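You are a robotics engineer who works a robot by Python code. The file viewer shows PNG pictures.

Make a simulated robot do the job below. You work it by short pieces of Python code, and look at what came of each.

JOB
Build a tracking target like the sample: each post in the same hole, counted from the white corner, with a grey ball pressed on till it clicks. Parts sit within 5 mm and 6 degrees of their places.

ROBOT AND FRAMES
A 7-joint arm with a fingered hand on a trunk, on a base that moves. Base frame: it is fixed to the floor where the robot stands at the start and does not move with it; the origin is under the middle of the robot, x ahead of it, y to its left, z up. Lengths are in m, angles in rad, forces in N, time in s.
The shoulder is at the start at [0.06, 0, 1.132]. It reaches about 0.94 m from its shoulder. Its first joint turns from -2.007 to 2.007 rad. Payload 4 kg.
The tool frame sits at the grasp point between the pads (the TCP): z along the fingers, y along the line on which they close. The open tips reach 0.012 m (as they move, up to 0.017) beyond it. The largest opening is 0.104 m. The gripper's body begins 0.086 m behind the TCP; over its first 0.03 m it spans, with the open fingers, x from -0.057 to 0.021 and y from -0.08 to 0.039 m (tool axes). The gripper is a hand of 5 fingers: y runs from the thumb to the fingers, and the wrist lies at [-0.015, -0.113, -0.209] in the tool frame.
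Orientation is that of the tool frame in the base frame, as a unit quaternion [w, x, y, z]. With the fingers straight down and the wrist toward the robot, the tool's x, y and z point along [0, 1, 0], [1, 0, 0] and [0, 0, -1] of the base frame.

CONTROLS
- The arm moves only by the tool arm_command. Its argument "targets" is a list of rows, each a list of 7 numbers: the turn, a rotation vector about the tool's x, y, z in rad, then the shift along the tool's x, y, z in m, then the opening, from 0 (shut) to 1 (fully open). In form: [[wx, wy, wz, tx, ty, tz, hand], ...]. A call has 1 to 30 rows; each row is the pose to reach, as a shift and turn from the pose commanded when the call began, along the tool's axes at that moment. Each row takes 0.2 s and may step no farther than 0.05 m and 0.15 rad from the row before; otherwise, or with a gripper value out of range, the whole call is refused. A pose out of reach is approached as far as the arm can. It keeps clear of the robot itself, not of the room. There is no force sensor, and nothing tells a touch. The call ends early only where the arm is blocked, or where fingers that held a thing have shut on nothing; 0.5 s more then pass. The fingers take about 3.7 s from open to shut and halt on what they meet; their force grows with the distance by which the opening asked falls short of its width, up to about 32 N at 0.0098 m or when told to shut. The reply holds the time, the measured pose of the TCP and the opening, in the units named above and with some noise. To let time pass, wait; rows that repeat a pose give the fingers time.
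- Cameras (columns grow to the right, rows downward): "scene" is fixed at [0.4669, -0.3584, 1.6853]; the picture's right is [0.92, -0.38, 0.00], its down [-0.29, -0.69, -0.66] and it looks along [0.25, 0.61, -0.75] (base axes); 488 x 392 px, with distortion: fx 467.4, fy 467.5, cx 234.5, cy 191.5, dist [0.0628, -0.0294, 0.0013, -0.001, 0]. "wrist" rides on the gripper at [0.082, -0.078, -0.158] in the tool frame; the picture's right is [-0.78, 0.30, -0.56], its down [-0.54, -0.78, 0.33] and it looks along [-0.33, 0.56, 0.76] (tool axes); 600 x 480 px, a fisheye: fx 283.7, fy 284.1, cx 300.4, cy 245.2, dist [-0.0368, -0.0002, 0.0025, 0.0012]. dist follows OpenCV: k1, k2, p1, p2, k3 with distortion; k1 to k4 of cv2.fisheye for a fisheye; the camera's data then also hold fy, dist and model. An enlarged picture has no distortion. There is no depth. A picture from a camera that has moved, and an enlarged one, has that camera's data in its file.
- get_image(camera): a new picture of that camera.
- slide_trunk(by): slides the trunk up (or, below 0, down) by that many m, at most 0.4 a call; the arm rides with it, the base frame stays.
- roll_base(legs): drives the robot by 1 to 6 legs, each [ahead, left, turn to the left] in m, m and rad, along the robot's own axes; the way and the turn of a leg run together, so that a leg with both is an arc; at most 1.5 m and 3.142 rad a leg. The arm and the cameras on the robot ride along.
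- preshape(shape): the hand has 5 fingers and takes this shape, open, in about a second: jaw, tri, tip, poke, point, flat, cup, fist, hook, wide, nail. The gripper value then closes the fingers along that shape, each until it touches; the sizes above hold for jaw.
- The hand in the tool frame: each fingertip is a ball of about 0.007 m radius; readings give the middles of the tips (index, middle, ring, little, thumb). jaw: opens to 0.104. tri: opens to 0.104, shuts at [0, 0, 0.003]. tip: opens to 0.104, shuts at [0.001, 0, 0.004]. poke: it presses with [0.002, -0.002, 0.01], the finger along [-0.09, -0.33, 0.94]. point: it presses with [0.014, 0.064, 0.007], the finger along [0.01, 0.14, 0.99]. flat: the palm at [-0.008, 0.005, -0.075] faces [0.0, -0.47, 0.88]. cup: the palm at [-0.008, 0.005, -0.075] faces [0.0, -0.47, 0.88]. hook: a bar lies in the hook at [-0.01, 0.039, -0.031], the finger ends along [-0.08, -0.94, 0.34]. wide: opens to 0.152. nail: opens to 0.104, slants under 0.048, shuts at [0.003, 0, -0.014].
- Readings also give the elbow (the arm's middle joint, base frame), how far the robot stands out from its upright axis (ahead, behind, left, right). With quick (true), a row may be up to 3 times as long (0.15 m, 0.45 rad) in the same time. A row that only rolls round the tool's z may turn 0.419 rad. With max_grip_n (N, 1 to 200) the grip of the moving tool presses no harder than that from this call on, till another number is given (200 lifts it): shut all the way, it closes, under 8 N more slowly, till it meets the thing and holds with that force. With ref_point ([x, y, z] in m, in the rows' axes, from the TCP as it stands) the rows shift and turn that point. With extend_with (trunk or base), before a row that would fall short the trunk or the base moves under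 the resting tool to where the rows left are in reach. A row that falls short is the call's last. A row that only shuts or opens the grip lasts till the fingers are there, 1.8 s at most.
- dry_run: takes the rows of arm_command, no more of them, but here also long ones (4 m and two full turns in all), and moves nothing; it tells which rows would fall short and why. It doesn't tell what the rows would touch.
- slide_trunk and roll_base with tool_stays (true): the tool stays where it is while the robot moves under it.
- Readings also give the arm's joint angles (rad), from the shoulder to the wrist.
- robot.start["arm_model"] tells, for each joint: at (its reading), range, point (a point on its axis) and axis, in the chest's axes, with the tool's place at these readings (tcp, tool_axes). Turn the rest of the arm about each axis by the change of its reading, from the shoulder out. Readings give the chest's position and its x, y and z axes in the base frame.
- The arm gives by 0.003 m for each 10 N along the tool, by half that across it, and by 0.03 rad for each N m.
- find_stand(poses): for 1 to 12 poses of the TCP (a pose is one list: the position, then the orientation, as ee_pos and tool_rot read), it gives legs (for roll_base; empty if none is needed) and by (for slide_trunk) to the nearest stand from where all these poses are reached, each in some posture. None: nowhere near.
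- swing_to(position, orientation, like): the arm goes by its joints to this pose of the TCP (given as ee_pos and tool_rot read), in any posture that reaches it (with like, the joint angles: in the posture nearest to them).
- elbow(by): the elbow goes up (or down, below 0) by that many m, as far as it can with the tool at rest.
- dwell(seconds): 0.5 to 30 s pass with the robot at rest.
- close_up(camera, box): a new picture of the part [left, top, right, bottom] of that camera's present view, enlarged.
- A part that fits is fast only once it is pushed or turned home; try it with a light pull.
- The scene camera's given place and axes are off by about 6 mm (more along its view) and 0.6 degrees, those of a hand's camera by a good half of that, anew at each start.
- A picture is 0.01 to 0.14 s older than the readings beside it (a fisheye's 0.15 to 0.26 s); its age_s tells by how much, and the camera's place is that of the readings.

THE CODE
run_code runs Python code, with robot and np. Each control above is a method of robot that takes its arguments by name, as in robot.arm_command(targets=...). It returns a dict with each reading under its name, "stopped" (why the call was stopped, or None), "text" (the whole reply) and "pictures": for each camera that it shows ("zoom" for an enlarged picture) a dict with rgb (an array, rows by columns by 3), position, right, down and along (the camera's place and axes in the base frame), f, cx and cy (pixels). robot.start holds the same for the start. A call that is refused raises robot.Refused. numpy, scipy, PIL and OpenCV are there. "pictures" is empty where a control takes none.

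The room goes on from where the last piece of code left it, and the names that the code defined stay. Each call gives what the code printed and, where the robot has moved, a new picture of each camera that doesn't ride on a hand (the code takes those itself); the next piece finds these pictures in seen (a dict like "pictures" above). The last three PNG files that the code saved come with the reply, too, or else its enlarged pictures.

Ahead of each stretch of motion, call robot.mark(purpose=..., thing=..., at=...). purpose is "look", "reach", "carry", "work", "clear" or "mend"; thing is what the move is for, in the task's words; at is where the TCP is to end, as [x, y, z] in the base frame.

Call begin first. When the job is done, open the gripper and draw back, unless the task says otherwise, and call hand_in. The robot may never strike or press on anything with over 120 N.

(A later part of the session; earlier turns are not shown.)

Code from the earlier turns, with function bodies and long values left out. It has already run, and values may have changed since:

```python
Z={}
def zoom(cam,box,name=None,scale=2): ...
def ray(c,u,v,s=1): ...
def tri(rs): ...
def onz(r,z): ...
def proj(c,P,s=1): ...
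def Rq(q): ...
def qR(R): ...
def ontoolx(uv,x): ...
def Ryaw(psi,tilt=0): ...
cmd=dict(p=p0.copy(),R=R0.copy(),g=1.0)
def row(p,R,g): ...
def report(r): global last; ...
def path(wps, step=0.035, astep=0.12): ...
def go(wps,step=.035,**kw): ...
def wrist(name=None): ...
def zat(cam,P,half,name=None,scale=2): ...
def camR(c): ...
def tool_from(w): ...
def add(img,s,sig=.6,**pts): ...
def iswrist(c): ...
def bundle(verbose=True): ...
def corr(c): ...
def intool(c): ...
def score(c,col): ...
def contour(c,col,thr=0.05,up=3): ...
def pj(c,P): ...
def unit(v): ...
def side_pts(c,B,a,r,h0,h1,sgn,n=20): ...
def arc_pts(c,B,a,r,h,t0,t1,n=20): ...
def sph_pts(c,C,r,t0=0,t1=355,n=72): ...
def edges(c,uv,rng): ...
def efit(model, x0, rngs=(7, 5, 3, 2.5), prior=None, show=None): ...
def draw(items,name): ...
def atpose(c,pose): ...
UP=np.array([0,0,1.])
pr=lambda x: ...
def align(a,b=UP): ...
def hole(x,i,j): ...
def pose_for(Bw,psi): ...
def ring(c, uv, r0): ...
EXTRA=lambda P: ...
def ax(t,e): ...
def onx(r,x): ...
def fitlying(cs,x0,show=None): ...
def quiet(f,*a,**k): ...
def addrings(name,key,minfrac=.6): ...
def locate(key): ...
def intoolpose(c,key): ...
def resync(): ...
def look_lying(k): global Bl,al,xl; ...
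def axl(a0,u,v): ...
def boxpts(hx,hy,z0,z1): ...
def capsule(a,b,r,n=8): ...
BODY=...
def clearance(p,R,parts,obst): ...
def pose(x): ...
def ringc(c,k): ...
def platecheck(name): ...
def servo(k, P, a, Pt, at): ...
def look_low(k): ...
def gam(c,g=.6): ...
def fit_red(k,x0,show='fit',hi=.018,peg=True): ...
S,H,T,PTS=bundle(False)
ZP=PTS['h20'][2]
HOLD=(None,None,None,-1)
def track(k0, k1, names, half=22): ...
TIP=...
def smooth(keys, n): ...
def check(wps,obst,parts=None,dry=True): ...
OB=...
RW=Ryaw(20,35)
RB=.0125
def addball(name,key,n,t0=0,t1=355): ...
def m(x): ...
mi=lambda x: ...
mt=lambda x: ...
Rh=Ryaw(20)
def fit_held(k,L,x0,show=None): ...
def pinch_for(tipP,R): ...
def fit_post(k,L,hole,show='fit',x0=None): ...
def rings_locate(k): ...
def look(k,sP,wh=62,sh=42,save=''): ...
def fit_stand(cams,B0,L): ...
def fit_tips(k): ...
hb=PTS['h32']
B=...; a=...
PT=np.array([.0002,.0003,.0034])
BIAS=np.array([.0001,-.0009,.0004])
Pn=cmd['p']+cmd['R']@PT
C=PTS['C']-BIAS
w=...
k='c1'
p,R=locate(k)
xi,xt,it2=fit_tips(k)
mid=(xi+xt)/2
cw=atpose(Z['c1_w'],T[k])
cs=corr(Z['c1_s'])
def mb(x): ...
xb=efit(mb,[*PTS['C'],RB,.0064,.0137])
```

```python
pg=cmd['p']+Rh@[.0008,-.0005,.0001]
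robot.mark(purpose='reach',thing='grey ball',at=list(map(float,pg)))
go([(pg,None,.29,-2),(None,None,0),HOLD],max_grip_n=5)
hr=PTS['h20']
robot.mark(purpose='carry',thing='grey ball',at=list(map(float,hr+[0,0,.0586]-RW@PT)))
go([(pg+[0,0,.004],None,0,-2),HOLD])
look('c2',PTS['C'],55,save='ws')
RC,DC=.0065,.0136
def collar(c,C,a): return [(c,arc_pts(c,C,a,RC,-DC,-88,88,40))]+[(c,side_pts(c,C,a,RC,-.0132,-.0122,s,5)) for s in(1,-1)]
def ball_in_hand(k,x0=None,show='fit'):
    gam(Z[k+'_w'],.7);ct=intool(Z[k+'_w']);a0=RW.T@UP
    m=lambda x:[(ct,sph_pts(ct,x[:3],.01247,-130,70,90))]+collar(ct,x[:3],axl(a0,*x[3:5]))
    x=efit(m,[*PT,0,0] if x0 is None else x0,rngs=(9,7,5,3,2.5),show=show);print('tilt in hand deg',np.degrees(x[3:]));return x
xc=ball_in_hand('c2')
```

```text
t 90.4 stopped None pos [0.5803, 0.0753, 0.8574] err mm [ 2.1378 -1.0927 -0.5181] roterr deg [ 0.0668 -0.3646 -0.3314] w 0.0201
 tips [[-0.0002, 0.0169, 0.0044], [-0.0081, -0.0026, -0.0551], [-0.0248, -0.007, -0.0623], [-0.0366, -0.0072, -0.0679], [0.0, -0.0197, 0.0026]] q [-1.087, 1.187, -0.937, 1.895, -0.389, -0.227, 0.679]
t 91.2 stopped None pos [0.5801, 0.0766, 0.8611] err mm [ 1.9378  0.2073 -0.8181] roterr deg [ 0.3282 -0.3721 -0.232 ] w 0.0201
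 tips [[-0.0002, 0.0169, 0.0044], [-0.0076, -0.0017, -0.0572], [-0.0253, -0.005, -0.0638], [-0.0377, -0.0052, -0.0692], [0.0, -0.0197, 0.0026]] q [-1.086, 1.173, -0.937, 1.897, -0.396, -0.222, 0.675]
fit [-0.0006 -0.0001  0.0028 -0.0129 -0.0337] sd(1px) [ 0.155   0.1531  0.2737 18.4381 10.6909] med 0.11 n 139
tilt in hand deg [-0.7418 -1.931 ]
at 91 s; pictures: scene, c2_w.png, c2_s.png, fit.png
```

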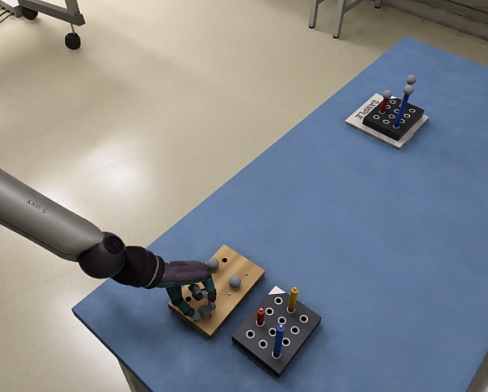

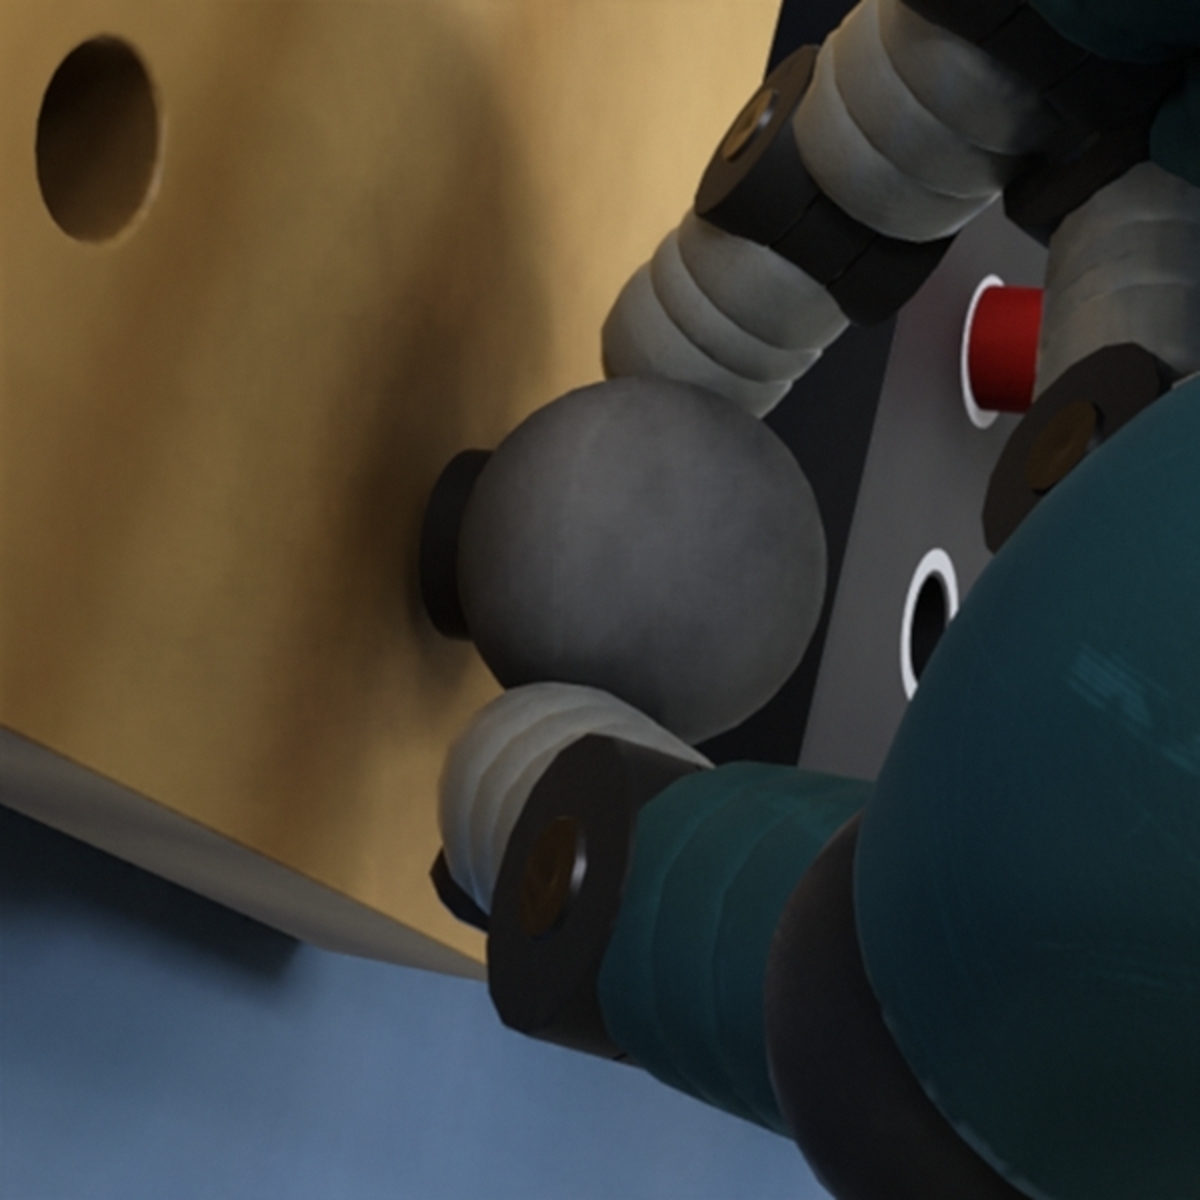

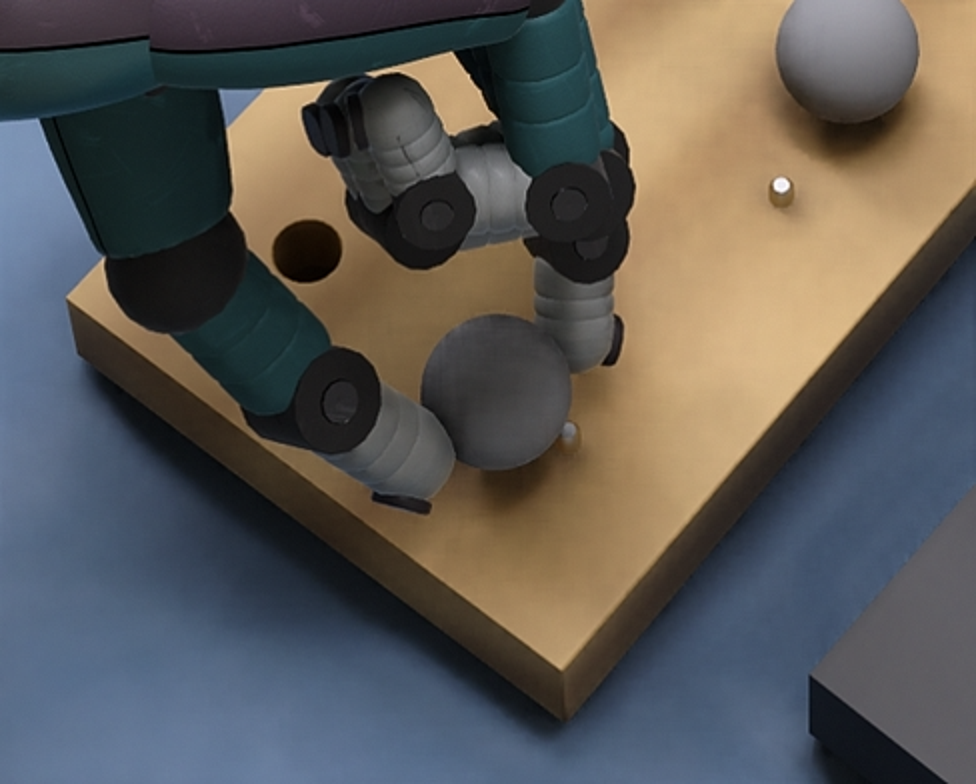

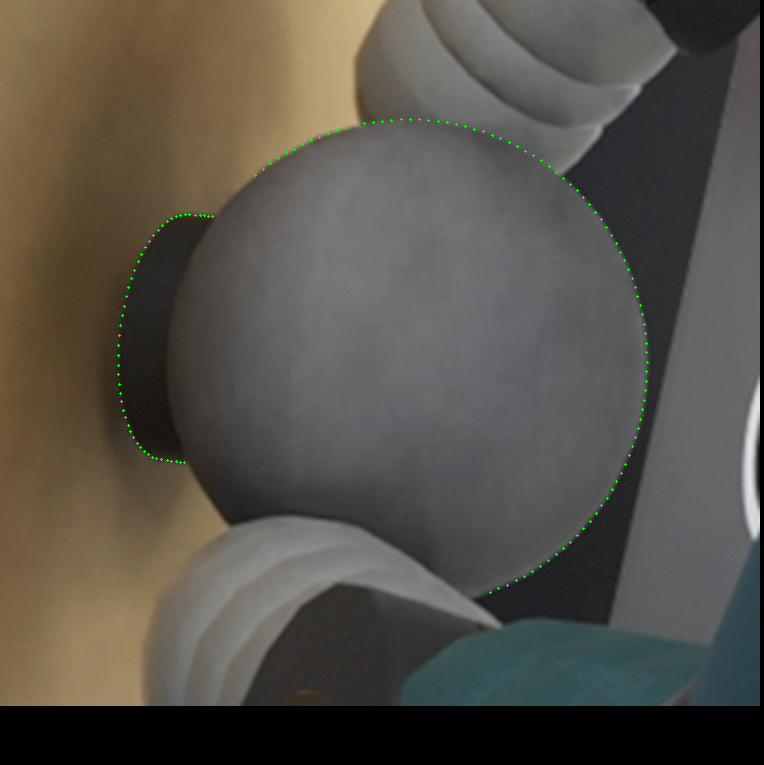

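```python
cams=[atpose(Z['y6_W'],T['y6']),atpose(Z['b6_w'],T['b6']),atpose(Z['b3_w'],T['b3']),corr(Z['y6_s'])]
Br,ar,its=fit_stand(cams,hr,.045);TOP=dict(red=Br+.045*ar);print((TOP['red']-hr)*1e3)
print('pin top',tri([ray(cams[1],560,93,2),ray(cams[2],443,115,2),ray(atpose(Z['y8_w'],T['y8']),501,1125,2),ray(corr(Z['y8_s']),130,483,2)]))
hb_=dict(C=xc[:3].copy(),a=axl(RW.T@UP,xc[3]*.5,xc[4]))
Rp=align(RW@hb_['a'])@RW;BIAS=np.array([.0004,-.001,.0005])
def ballpose(Cw,R): return np.array(Cw)-R@hb_['C']+R@PT-BIAS
Pn=cmd['p']+cmd['R']@PT;Ct=TOP['red']+[0,0,DC]
w=smooth([(Pn+[.004,-.002,.025],RW,0),(ballpose(Ct+[-.04,.024,.026],Rp),Rp,0),(ballpose(Ct+[-.006,.004,.028],Rp),Rp,0),(ballpose(Ct+[0,0,.018],Rp),Rp,0),(ballpose(Ct+[0,0,.0115],Rp),Rp,0)],15)
OB.pop('C');check(w,OB,BODY+TIP+[(PT,.014)],dry=False)
go(w+[HOLD,HOLD])
look('c3',Ct+[0,0,-.005],55,save='Wws')
```

```text
fit [ 0.6728  0.0194  0.8452  0.003  -0.0005] sd(1px) [0.0583 0.0539 0.0875 2.2872 2.2308] med 0.18 n 384
[ 0.3379  0.3366 45.018 ]
pin top (array([0.6728, 0.0194, 0.8967]), [0.0, 0.0002, 0.0001, 0.0001])
{'A': (50, 0), 'B': (36, 0), 'red': (2, 14), 'yel': (31, 13), 'blue': (48, 12), 'table': (29, 0)}
max step 0.010142863042834543 0.017753820751883056
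t 94.9 stopped None pos [0.6725, 0.0217, 0.9174] err mm [ 0.6633 -0.651   0.6624] roterr deg [ 0.1059  0.0483 -0.1738] w 0.0198
 tips [[-0.0002, 0.0169, 0.0044], [-0.0076, -0.0017, -0.0572], [-0.0253, -0.005, -0.0638], [-0.0377, -0.0052, -0.0692], [0.0, -0.0197, 0.0026]] q [-0.735, 1.005, -0.792, 1.669, -0.592, -0.12, 0.557]
at 95 s; pictures: scene, c3_W.png, c3_w.png, c3_s.png
```

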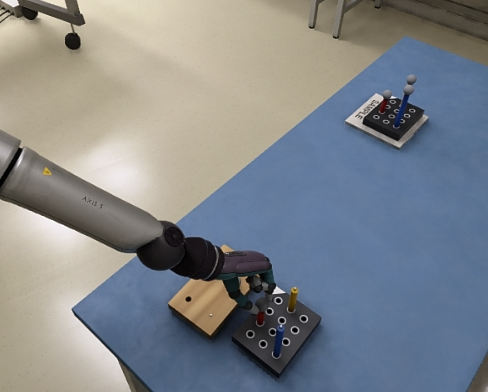

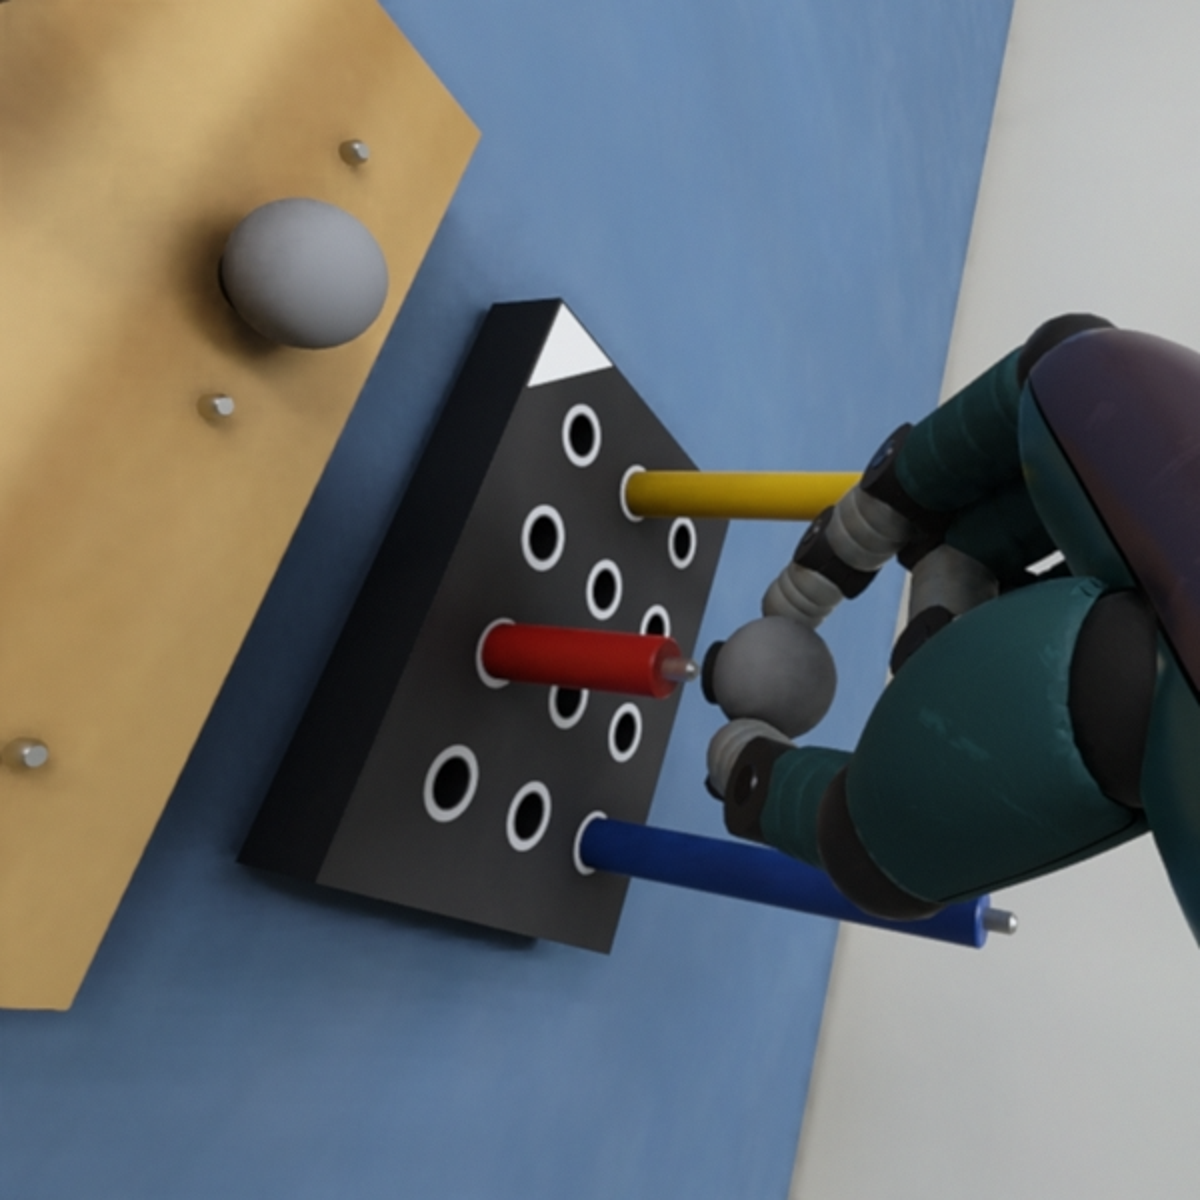

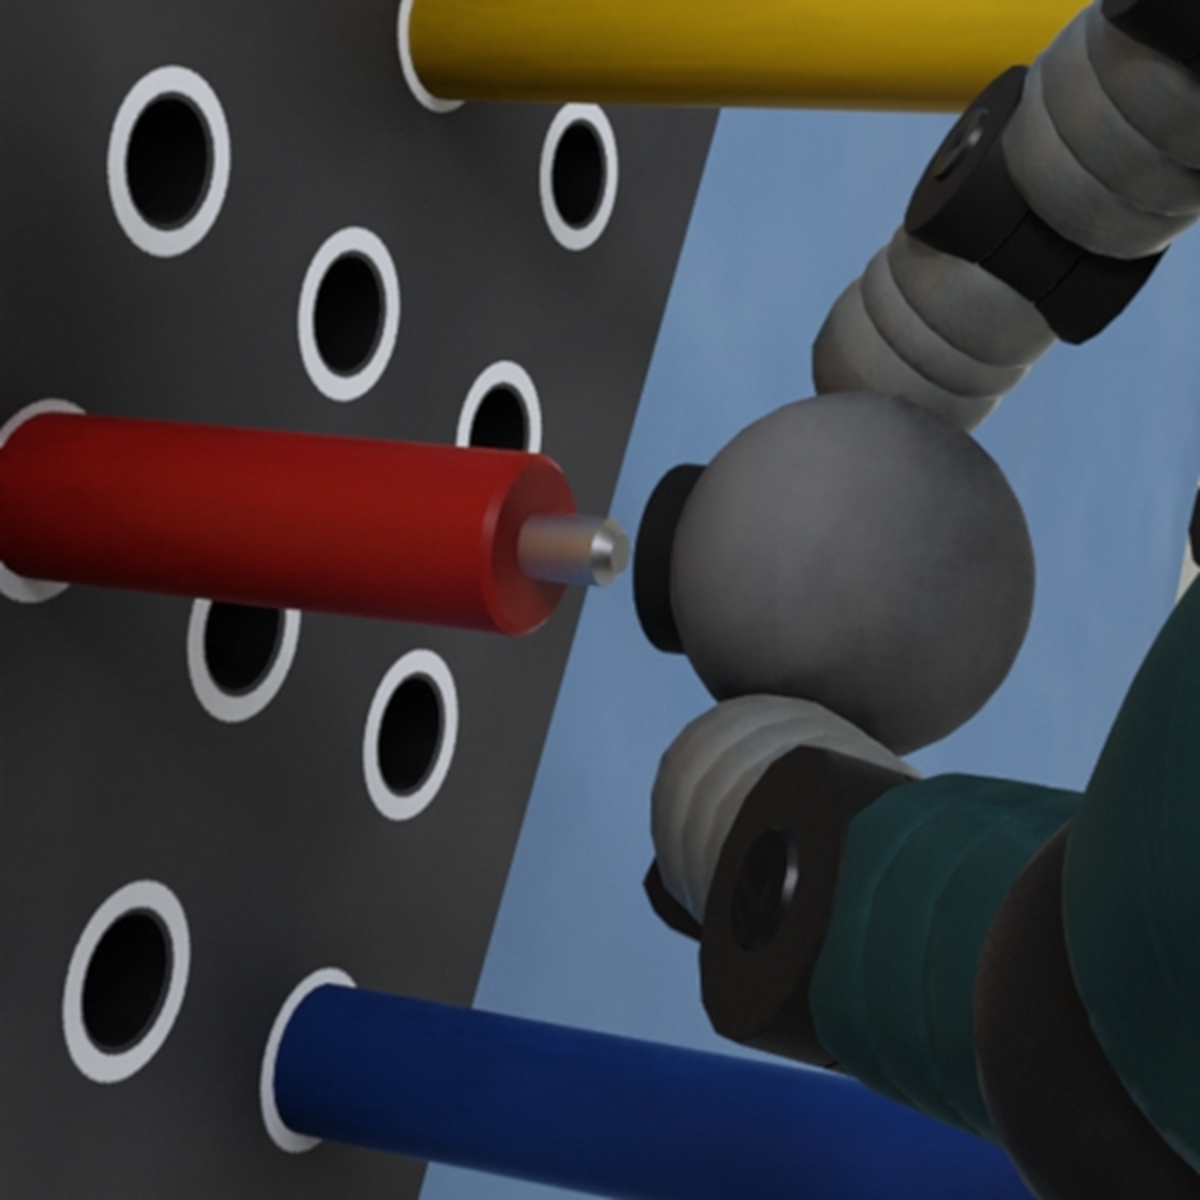

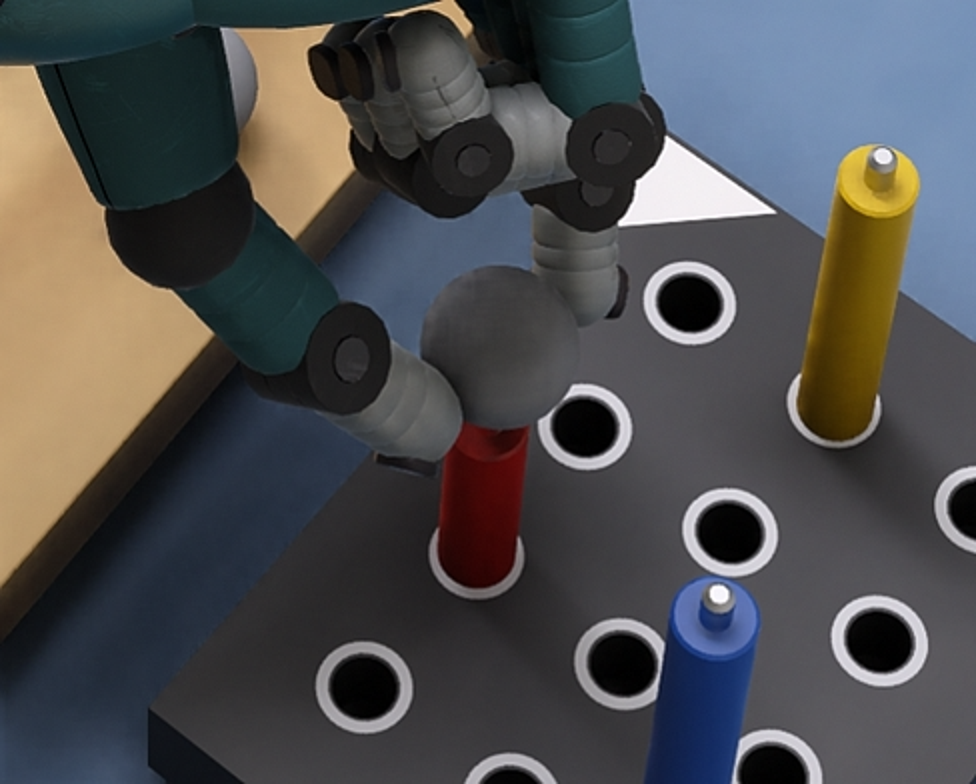

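```python
def fit_bp(k,B0,a0,L,show='fit',hi=None):
    # held ball and standing post together
    gam(Z[k+'_w'],.7);gam(Z[k+'_s'],.7)
    cw=atpose(Z[k+'_w'],T[k]);cW=atpose(Z[k+'_W'],T[k]);cs=corr(Z[k+'_s']);p,R=T[k]
    def mp(x):
        B=x[:3];a=unit([x[3],x[4],1]);r=.0064
        return [(cw,side_pts(cw,B,a,r,L-.038,L-.002,s,30)) for s in(1,-1)]+[(cW,side_pts(cW,B,a,r,.003,L-.01,s,20)) for s in(1,-1)]+[(cs,side_pts(cs,B,a,r,.003,L-.014,s,30)) for s in(1,-1)]+[(c,arc_pts(c,B,a,r,0,-70,70)) for c in(cW,cs)]
    xp=quiet(efit,mp,[*B0,a0[0],a0[1]]);B=xp[:3];a=unit([xp[3],xp[4],1])
    mb=lambda x:[(cw,sph_pts(cw,x[:3],.01247,-130,70,90)),(cs,sph_pts(cs,x[:3],.01247,0,355,120))]+collar(cw,x[:3],unit([x[3],x[4],1]))
    ab=R@hb_['a'];xb=efit(mb,[*(p+R@hb_['C']),ab[0],ab[1]],rngs=(8,5,4,3,2));C=xb[:3];ab=unit([xb[3],xb[4],1])
    if show: draw([i for i in mp(xp) if i[0] is not cW]+mb(xb),show)
    hb_.update(C=R.T@(C-p),a=R.T@ab)
    top=B+L*a;d=C-DC*ab-top
    print('post lean',np.degrees(xp[3:]),'foot z',round((B[2]-ZP)*1e3,2),'| ball lean',np.degrees(xb[3:]),'| socket - post top mm',d*1e3,'| in tool',hb_['C']*1e3)
    return B,a,C,ab,d
rings_locate('c3');Br,ar,C,ab,d=fit_bp('c3',Br,ar,.045);print((Br+.045*ar-TOP['red'])*1e3)
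```

```text
13 rings
locate c3 vs reading [-1.0159  0.0104 -0.7398] [ 0.0162 -0.0422  0.044 ] rms 0.77 vs cmd [ 0.4127 -0.9814  0.4389]
fit [ 0.6734  0.019   0.915  -0.0029  0.003 ] sd(1px) [ 0.0516  0.0424  0.0332 12.6281 11.6383] med 0.2 n 236
post lean [-0.1708  0.2784] foot z 0.03 | ball lean [-0.1675  0.1701] | socket - post top mm [ 0.6975 -0.6199 11.1292] | in tool [-0.8343  0.2013  3.321 ]
[-0.2019  0.2145  0.0079]
at 95 s; pictures: fit.png
```

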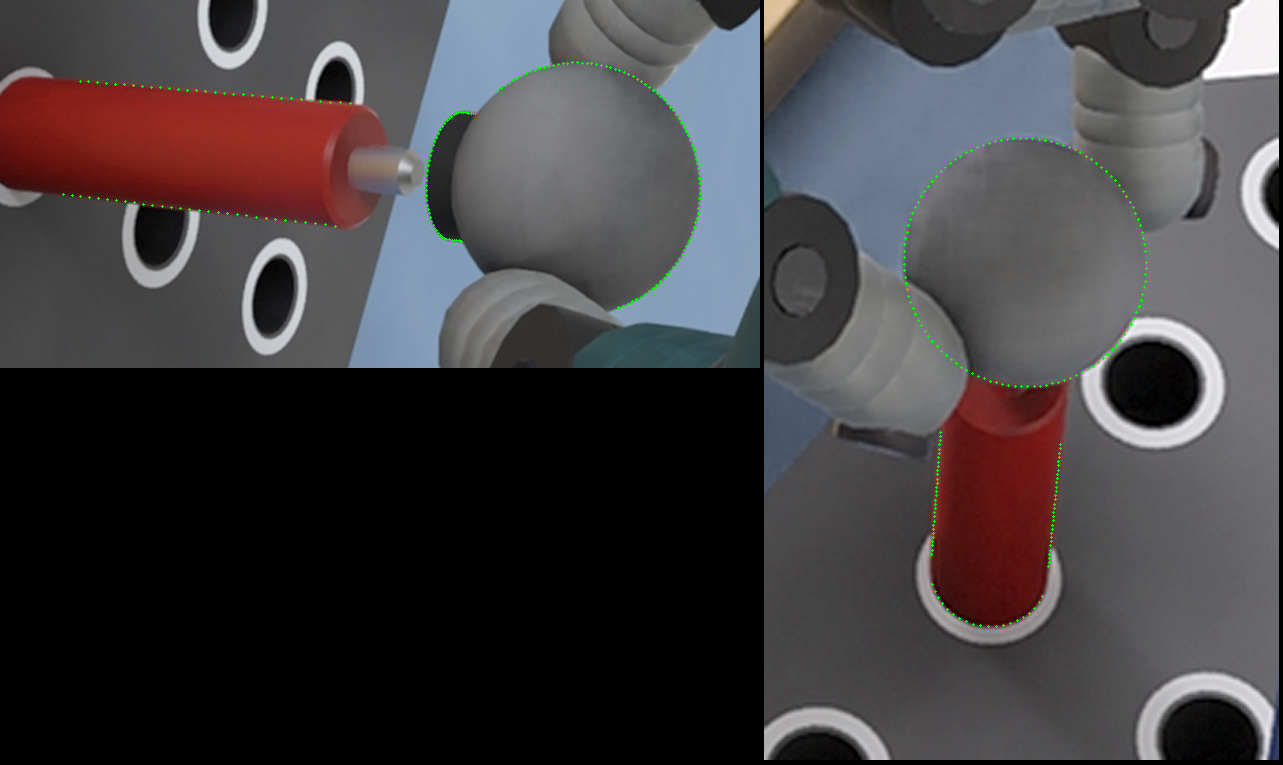

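```python
go([(cmd['p']+[-.0006,.0005,-.0036],None,0,-2),HOLD,HOLD])
look('c4',Ct+[0,0,-.005],55);rings_locate('c4');Br,ar,C,ab,d=fit_bp('c4',Br,ar,.045);print((Br+.045*ar-TOP['red'])*1e3)
```

```text
t 95.8 stopped None pos [0.6728, 0.0219, 0.9129] err mm [ 1.5633 -0.951  -0.2376] roterr deg [ 0.1059  0.0483 -0.1738] w 0.0187
 tips [[-0.0002, 0.0169, 0.0044], [-0.0076, -0.0017, -0.0572], [-0.0253, -0.005, -0.0638], [-0.0377, -0.0052, -0.0692], [0.0, -0.0197, 0.0026]] q [-0.737, 1.018, -0.796, 1.665, -0.585, -0.127, 0.56]
13 rings
locate c4 vs reading [-0.4802 -0.3207  0.9349] [-0.0137 -0.0323  0.066 ] rms 0.67 vs cmd [ 1.1346 -0.9533  0.8536]
fit [ 0.6737  0.0192  0.9112 -0.019  -0.0119] sd(1px) [ 0.0487  0.0423  0.0335 11.6311 10.8563] med 0.2 n 243
post lean [-0.1176  0.2398] foot z 0.02 | ball lean [-1.0905 -0.6833] | socket - post top mm [ 1.1603 -0.2085  7.3944] | in tool [-0.8178  0.2187  3.9948]
[-0.1611  0.192   0.0029]
at 96 s; pictures: scene, fit.png
```

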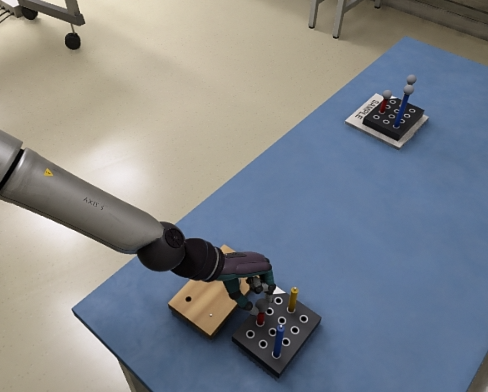

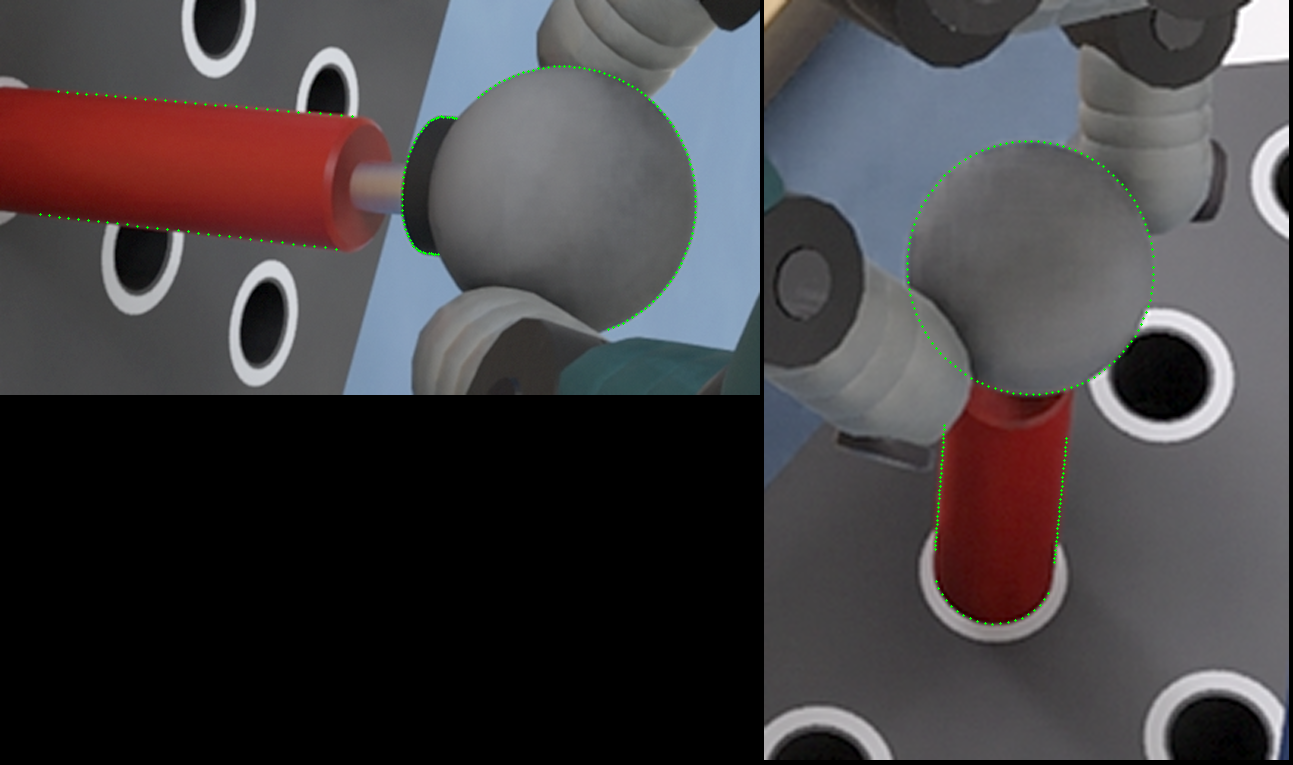

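```python
for k in('c2','c3','c4'): print(quiet(ball_in_hand,k,show=None)*1e3)
go([(cmd['p']+[-.0011,.0003,0],None,0,-1),HOLD,HOLD])
look('c5',Ct+[0,0,-.005],55);rings_locate('c5');Br,ar,C,ab,d=fit_bp('c5',Br,ar,.045);print((Br+.045*ar-TOP['red'])*1e3);print(quiet(ball_in_hand,'c5',show=None)*1e3)
```

```text
[ -0.5939  -0.082    2.7719 -12.9476 -33.7023]
[ -0.9203   0.3002   3.4651 -10.6386 -38.2328]
[ -0.7449   0.171    3.8531  -6.0233 -11.9775]
t 96.5 stopped None pos [0.6715, 0.0246, 0.914] err mm [1.3633 1.449  0.8624] roterr deg [ 0.1059  0.0483 -0.1738] w 0.0187
 tips [[-0.0002, 0.0169, 0.0044], [-0.0076, -0.0017, -0.0572], [-0.0253, -0.005, -0.0638], [-0.0377, -0.0052, -0.0692], [0.0, -0.0197, 0.0026]] q [-0.742, 1.018, -0.801, 1.672, -0.581, -0.131, 0.559]
13 rings
locate c5 vs reading [0.0948 0.2467 0.7825] [ 0.0834 -0.0097  0.0326] rms 0.77 vs cmd [ 1.2329 -0.956   0.5104]
fit [ 0.6726  0.0196  0.911  -0.0144 -0.0149] sd(1px) [ 0.085   0.0722  0.0495 12.3371 11.2836] med 0.41 n 252
post lean [-0.1713  0.2462] foot z 0.02 | ball lean [-0.8246 -0.8553] | socket - post top mm [0.0315 0.1883 7.1922] | in tool [-0.8264  0.1515  3.8221]
[-0.196   0.1953  0.006 ]
[ -0.7162   0.0533   3.615   -7.0735 -11.5229]
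at 97 s; pictures: scene, fit.png
```

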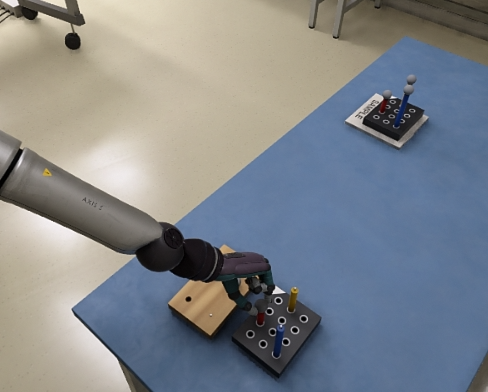

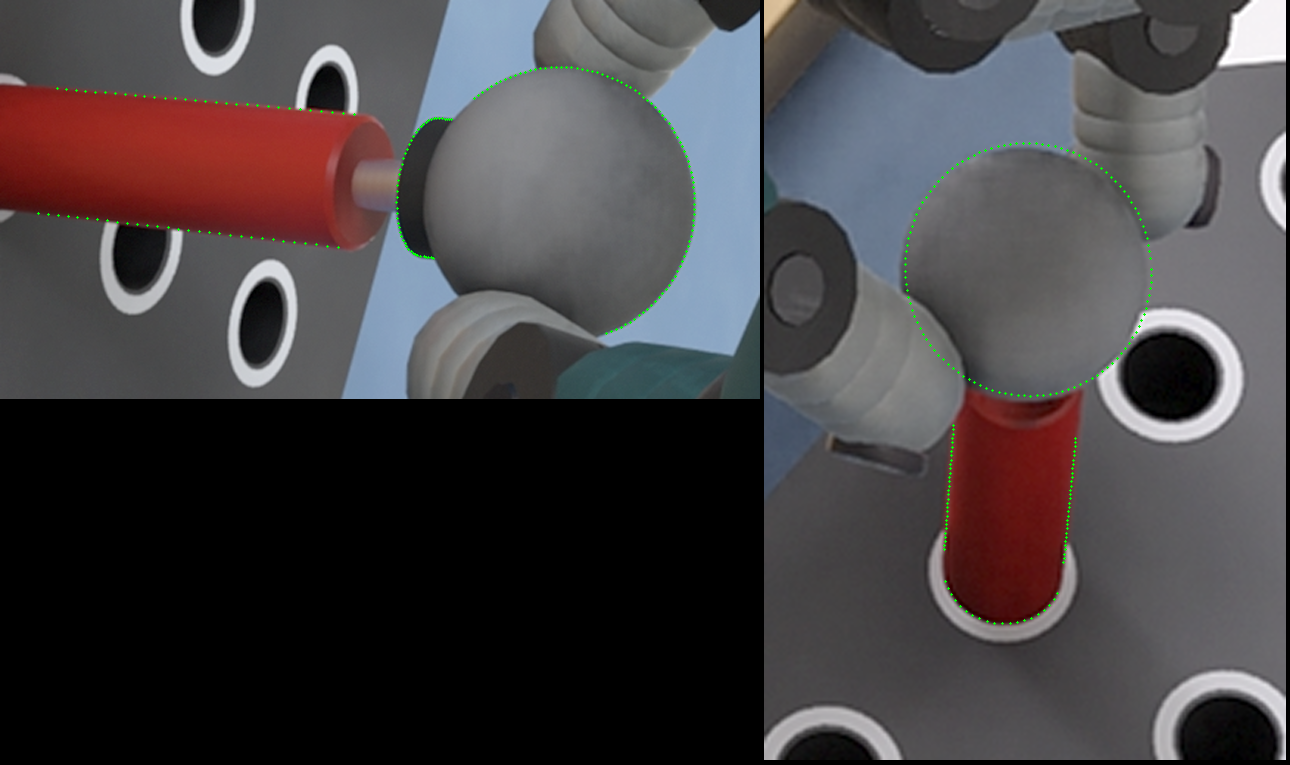

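```python
robot.mark(purpose='work',thing='grey ball',at=list(map(float,cmd['p']-[0,0,.009])))
go([(cmd['p']+[0,0,-.0035],None,0,-2),HOLD,HOLD])
look('c6',Ct+[0,0,-.005],55);rings_locate('c6');Br,ar,C,ab,d=fit_bp('c6',Br,ar,.045);print((Br+.045*ar-TOP['red'])*1e3)
```

```text
t 97.4 stopped None pos [0.6707, 0.0222, 0.9099] err mm [ 0.5633 -0.951   0.2624] roterr deg [ 0.1059  0.0483 -0.1738] w 0.0187
 tips [[-0.0002, 0.0169, 0.0044], [-0.0076, -0.0017, -0.0572], [-0.0253, -0.005, -0.0638], [-0.0377, -0.0052, -0.0692], [0.0, -0.0197, 0.0026]] q [-0.747, 1.031, -0.808, 1.672, -0.571, -0.138, 0.562]
12 rings
locate c6 vs reading [-0.7705  0.27   -0.1495] [ 0.0542 -0.0278  0.0201] rms 0.67 vs cmd [ 0.0439 -1.2454 -0.3039]
fit [ 0.6712  0.0195  0.9068 -0.017  -0.0095] sd(1px) [ 0.0506  0.043   0.0341 11.2405 10.2504] med 0.2 n 248
post lean [-1.1363  0.1103] foot z -0.42 | ball lean [-0.9755 -0.547 ] | socket - post top mm [-0.3981  0.0256  3.397 ] | in tool [-0.6795  0.0692  3.6324]
[-1.0806  0.1809 -0.4463]
at 97 s; pictures: scene, fit.png
```

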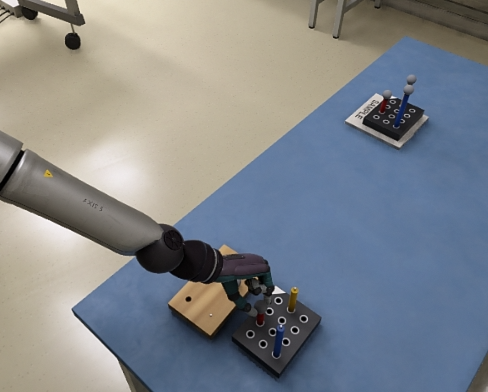

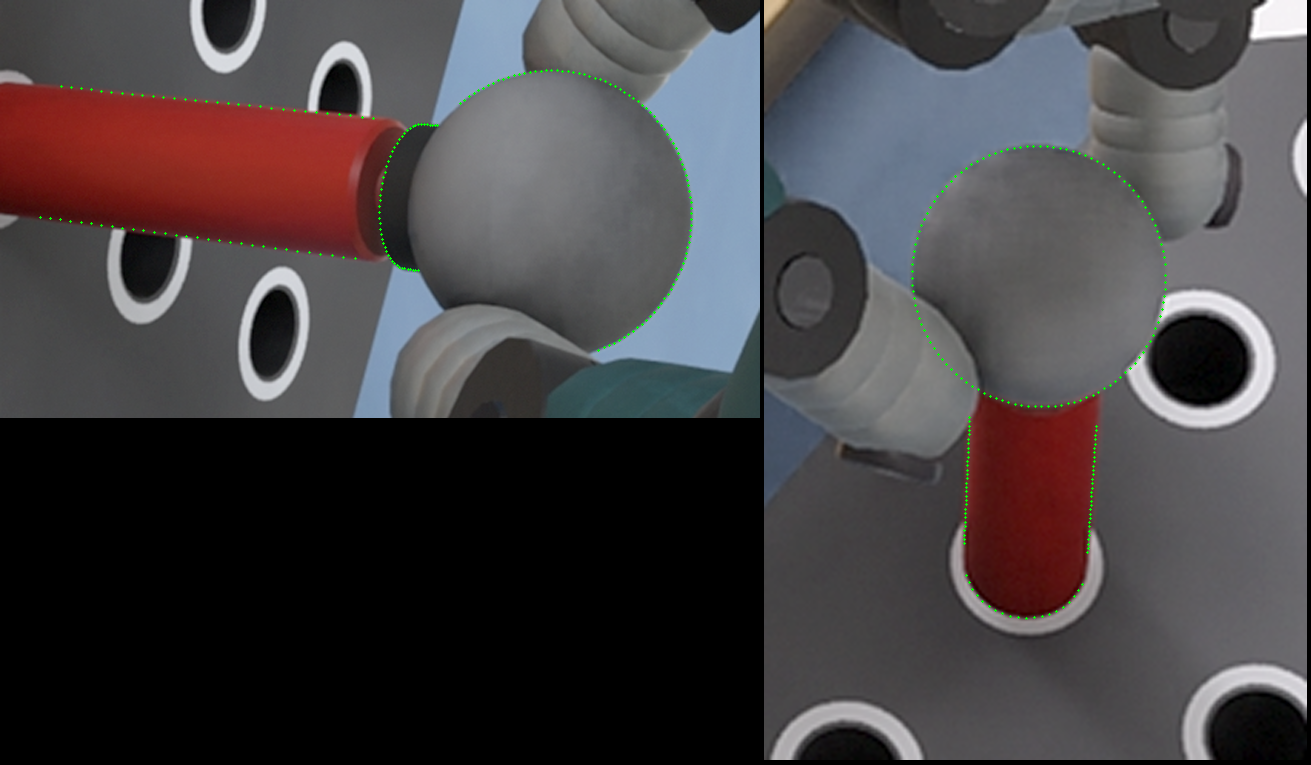

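```python
go([(cmd['p']+[.001,-.0001,-.0052],None,0,-3),HOLD,HOLD])
look('c7',Ct+[0,0,-.005],55,save='w');rings_locate('c7');Br,ar,C,ab,d=fit_bp('c7',Br,ar,.045);print((Br+.045*ar-TOP['red'])*1e3,(C-hr)*1e3)
```

```text
t 98.5 stopped None pos [0.6728, 0.0234, 0.9059] err mm [1.6633 0.349  1.4624] roterr deg [ 0.0428 -0.0408 -0.1553] w 0.0187
 tips [[-0.0002, 0.0169, 0.0044], [-0.0076, -0.0017, -0.0572], [-0.0253, -0.005, -0.0638], [-0.0377, -0.0052, -0.0692], [0.0, -0.0197, 0.0026]] q [-0.759, 1.058, -0.831, 1.667, -0.639, -0.155, 0.656]
13 rings
locate c7 vs reading [-0.3309  0.4414  0.191 ] [ 0.0275 -0.0506  0.0633] rms 0.64 vs cmd [-0.0893 -0.959   1.5577]
fit [ 0.6726  0.0191  0.9039  0.0177 -0.0245] sd(1px) [ 0.0564  0.0493  0.0365 12.7803 12.4419] med 0.3 n 250
post lean [-0.2661  0.0265] foot z 0.03 | ball lean [ 1.0159 -1.4018] | socket - post top mm [-0.1369  0.1012  0.0856] | in tool [-1.4819  0.3892  3.6221]
[-0.4372 -0.011   0.0142] [ 0.0049  0.0942 58.7116]
at 99 s; pictures: scene, c7_w.png, fit.png
```

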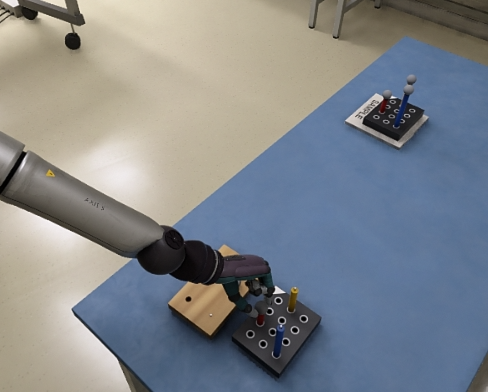

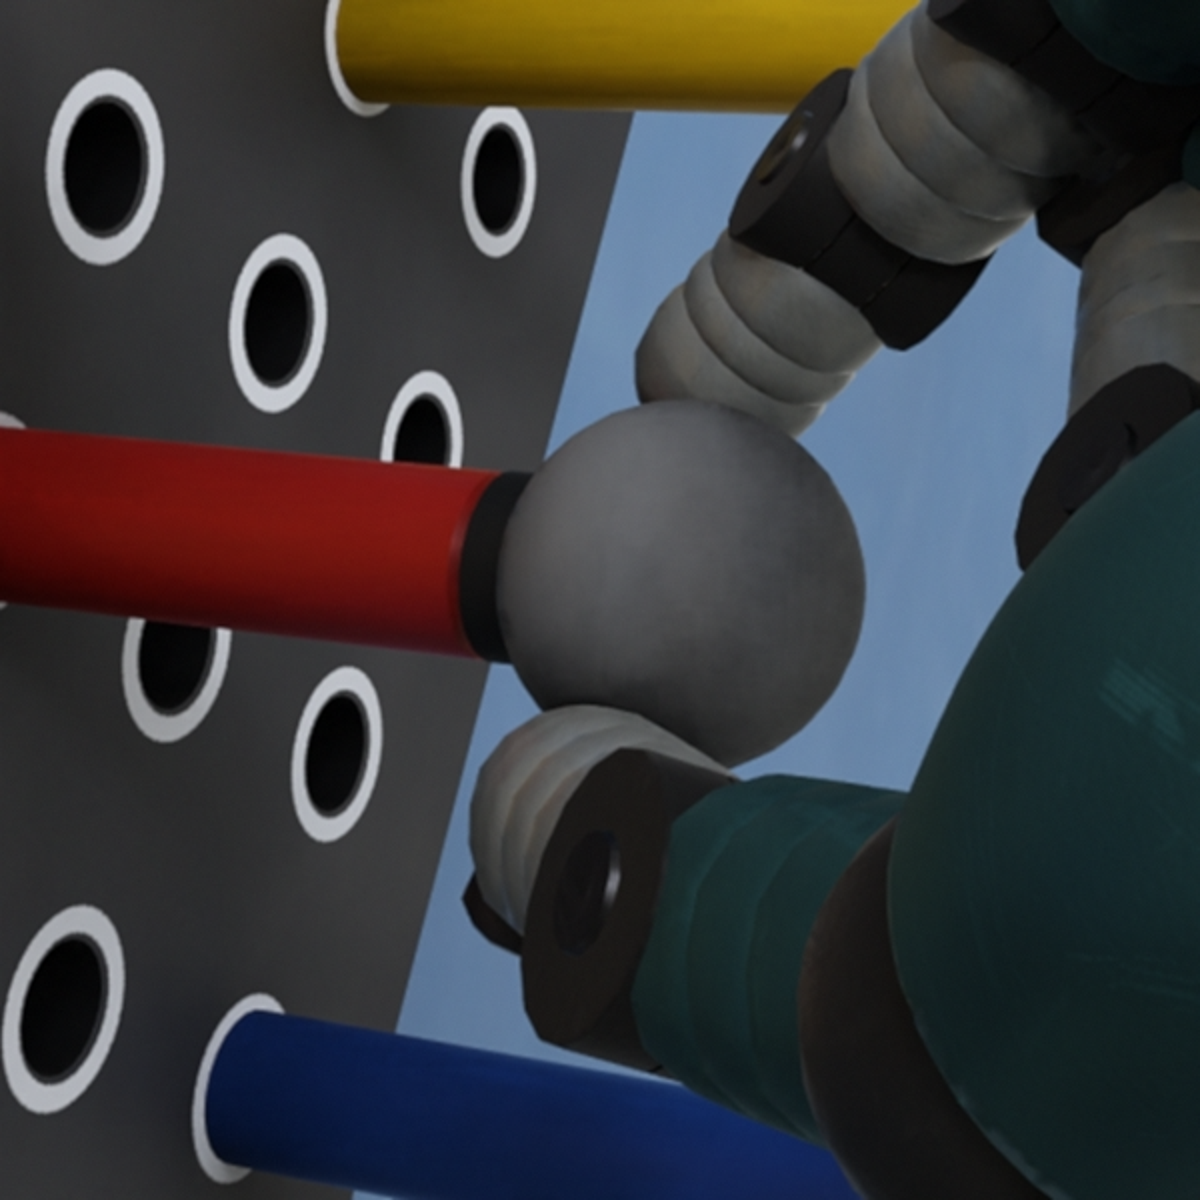

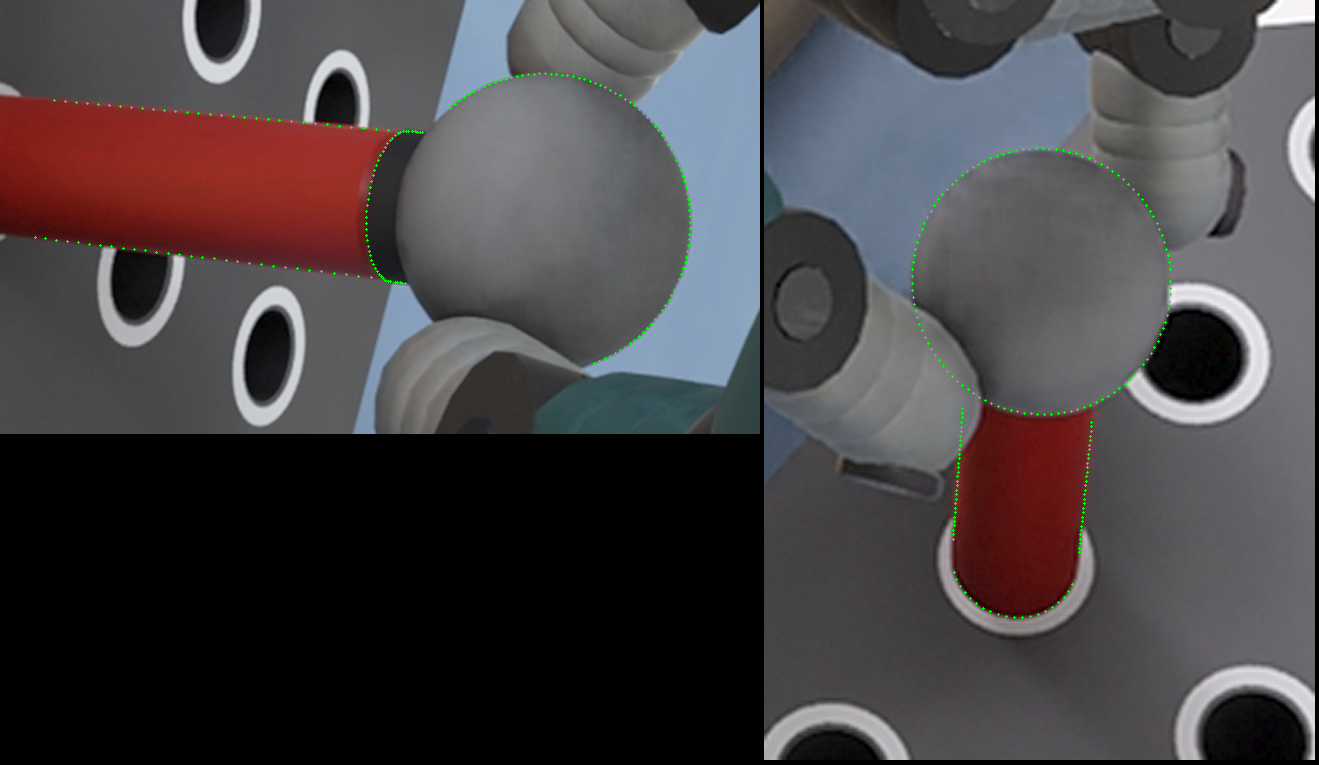

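```python
pseat=cmd['p']+[0,0,.0018]
go([(None,None,0,-2),(pseat+[0,0,-.0048],None,0,-2),HOLD,HOLD],max_grip_n=11)
look('c8',Ct+[0,0,-.005],55);rings_locate('c8');Br,ar,C,ab,d=fit_bp('c8',Br,ar,.045);print((Br+.045*ar-TOP['red'])*1e3,(C-hr)*1e3)
```

```text
t 99.8 stopped None pos [0.6712, 0.0218, 0.9046] err mm [ 0.0633 -1.251   3.1624] roterr deg [-0.0091 -0.1778 -0.2889] w 0.0193
 tips [[0.0006, 0.0163, 0.0037], [-0.0076, -0.0017, -0.0578], [-0.0256, -0.0042, -0.0646], [-0.0373, -0.0068, -0.0702], [-0.0015, -0.0189, 0.0026]] q [-0.759, 1.065, -0.831, 1.663, -0.635, -0.154, 0.656]
13 rings
locate c8 vs reading [-0.6014  0.1691  0.6279] [ 0.0029 -0.0856  0.0756] rms 0.75 vs cmd [ 0.5162 -0.7442  3.0751]
fit [ 0.6732  0.0196  0.9036  0.0266 -0.0103] sd(1px) [ 0.0453  0.0379  0.0301 13.3065 12.2353] med 0.18 n 244
post lean [0.329  0.3567] foot z -0.0 | ball lean [ 1.5258 -0.5912] | socket - post top mm [-0.248   0.1238 -0.1639] | in tool [-1.9524  0.4662  2.4942]
[ 0.1023  0.2544 -0.0242] [ 0.5542  0.5745 58.4243]
at 100 s; pictures: scene, fit.png
```

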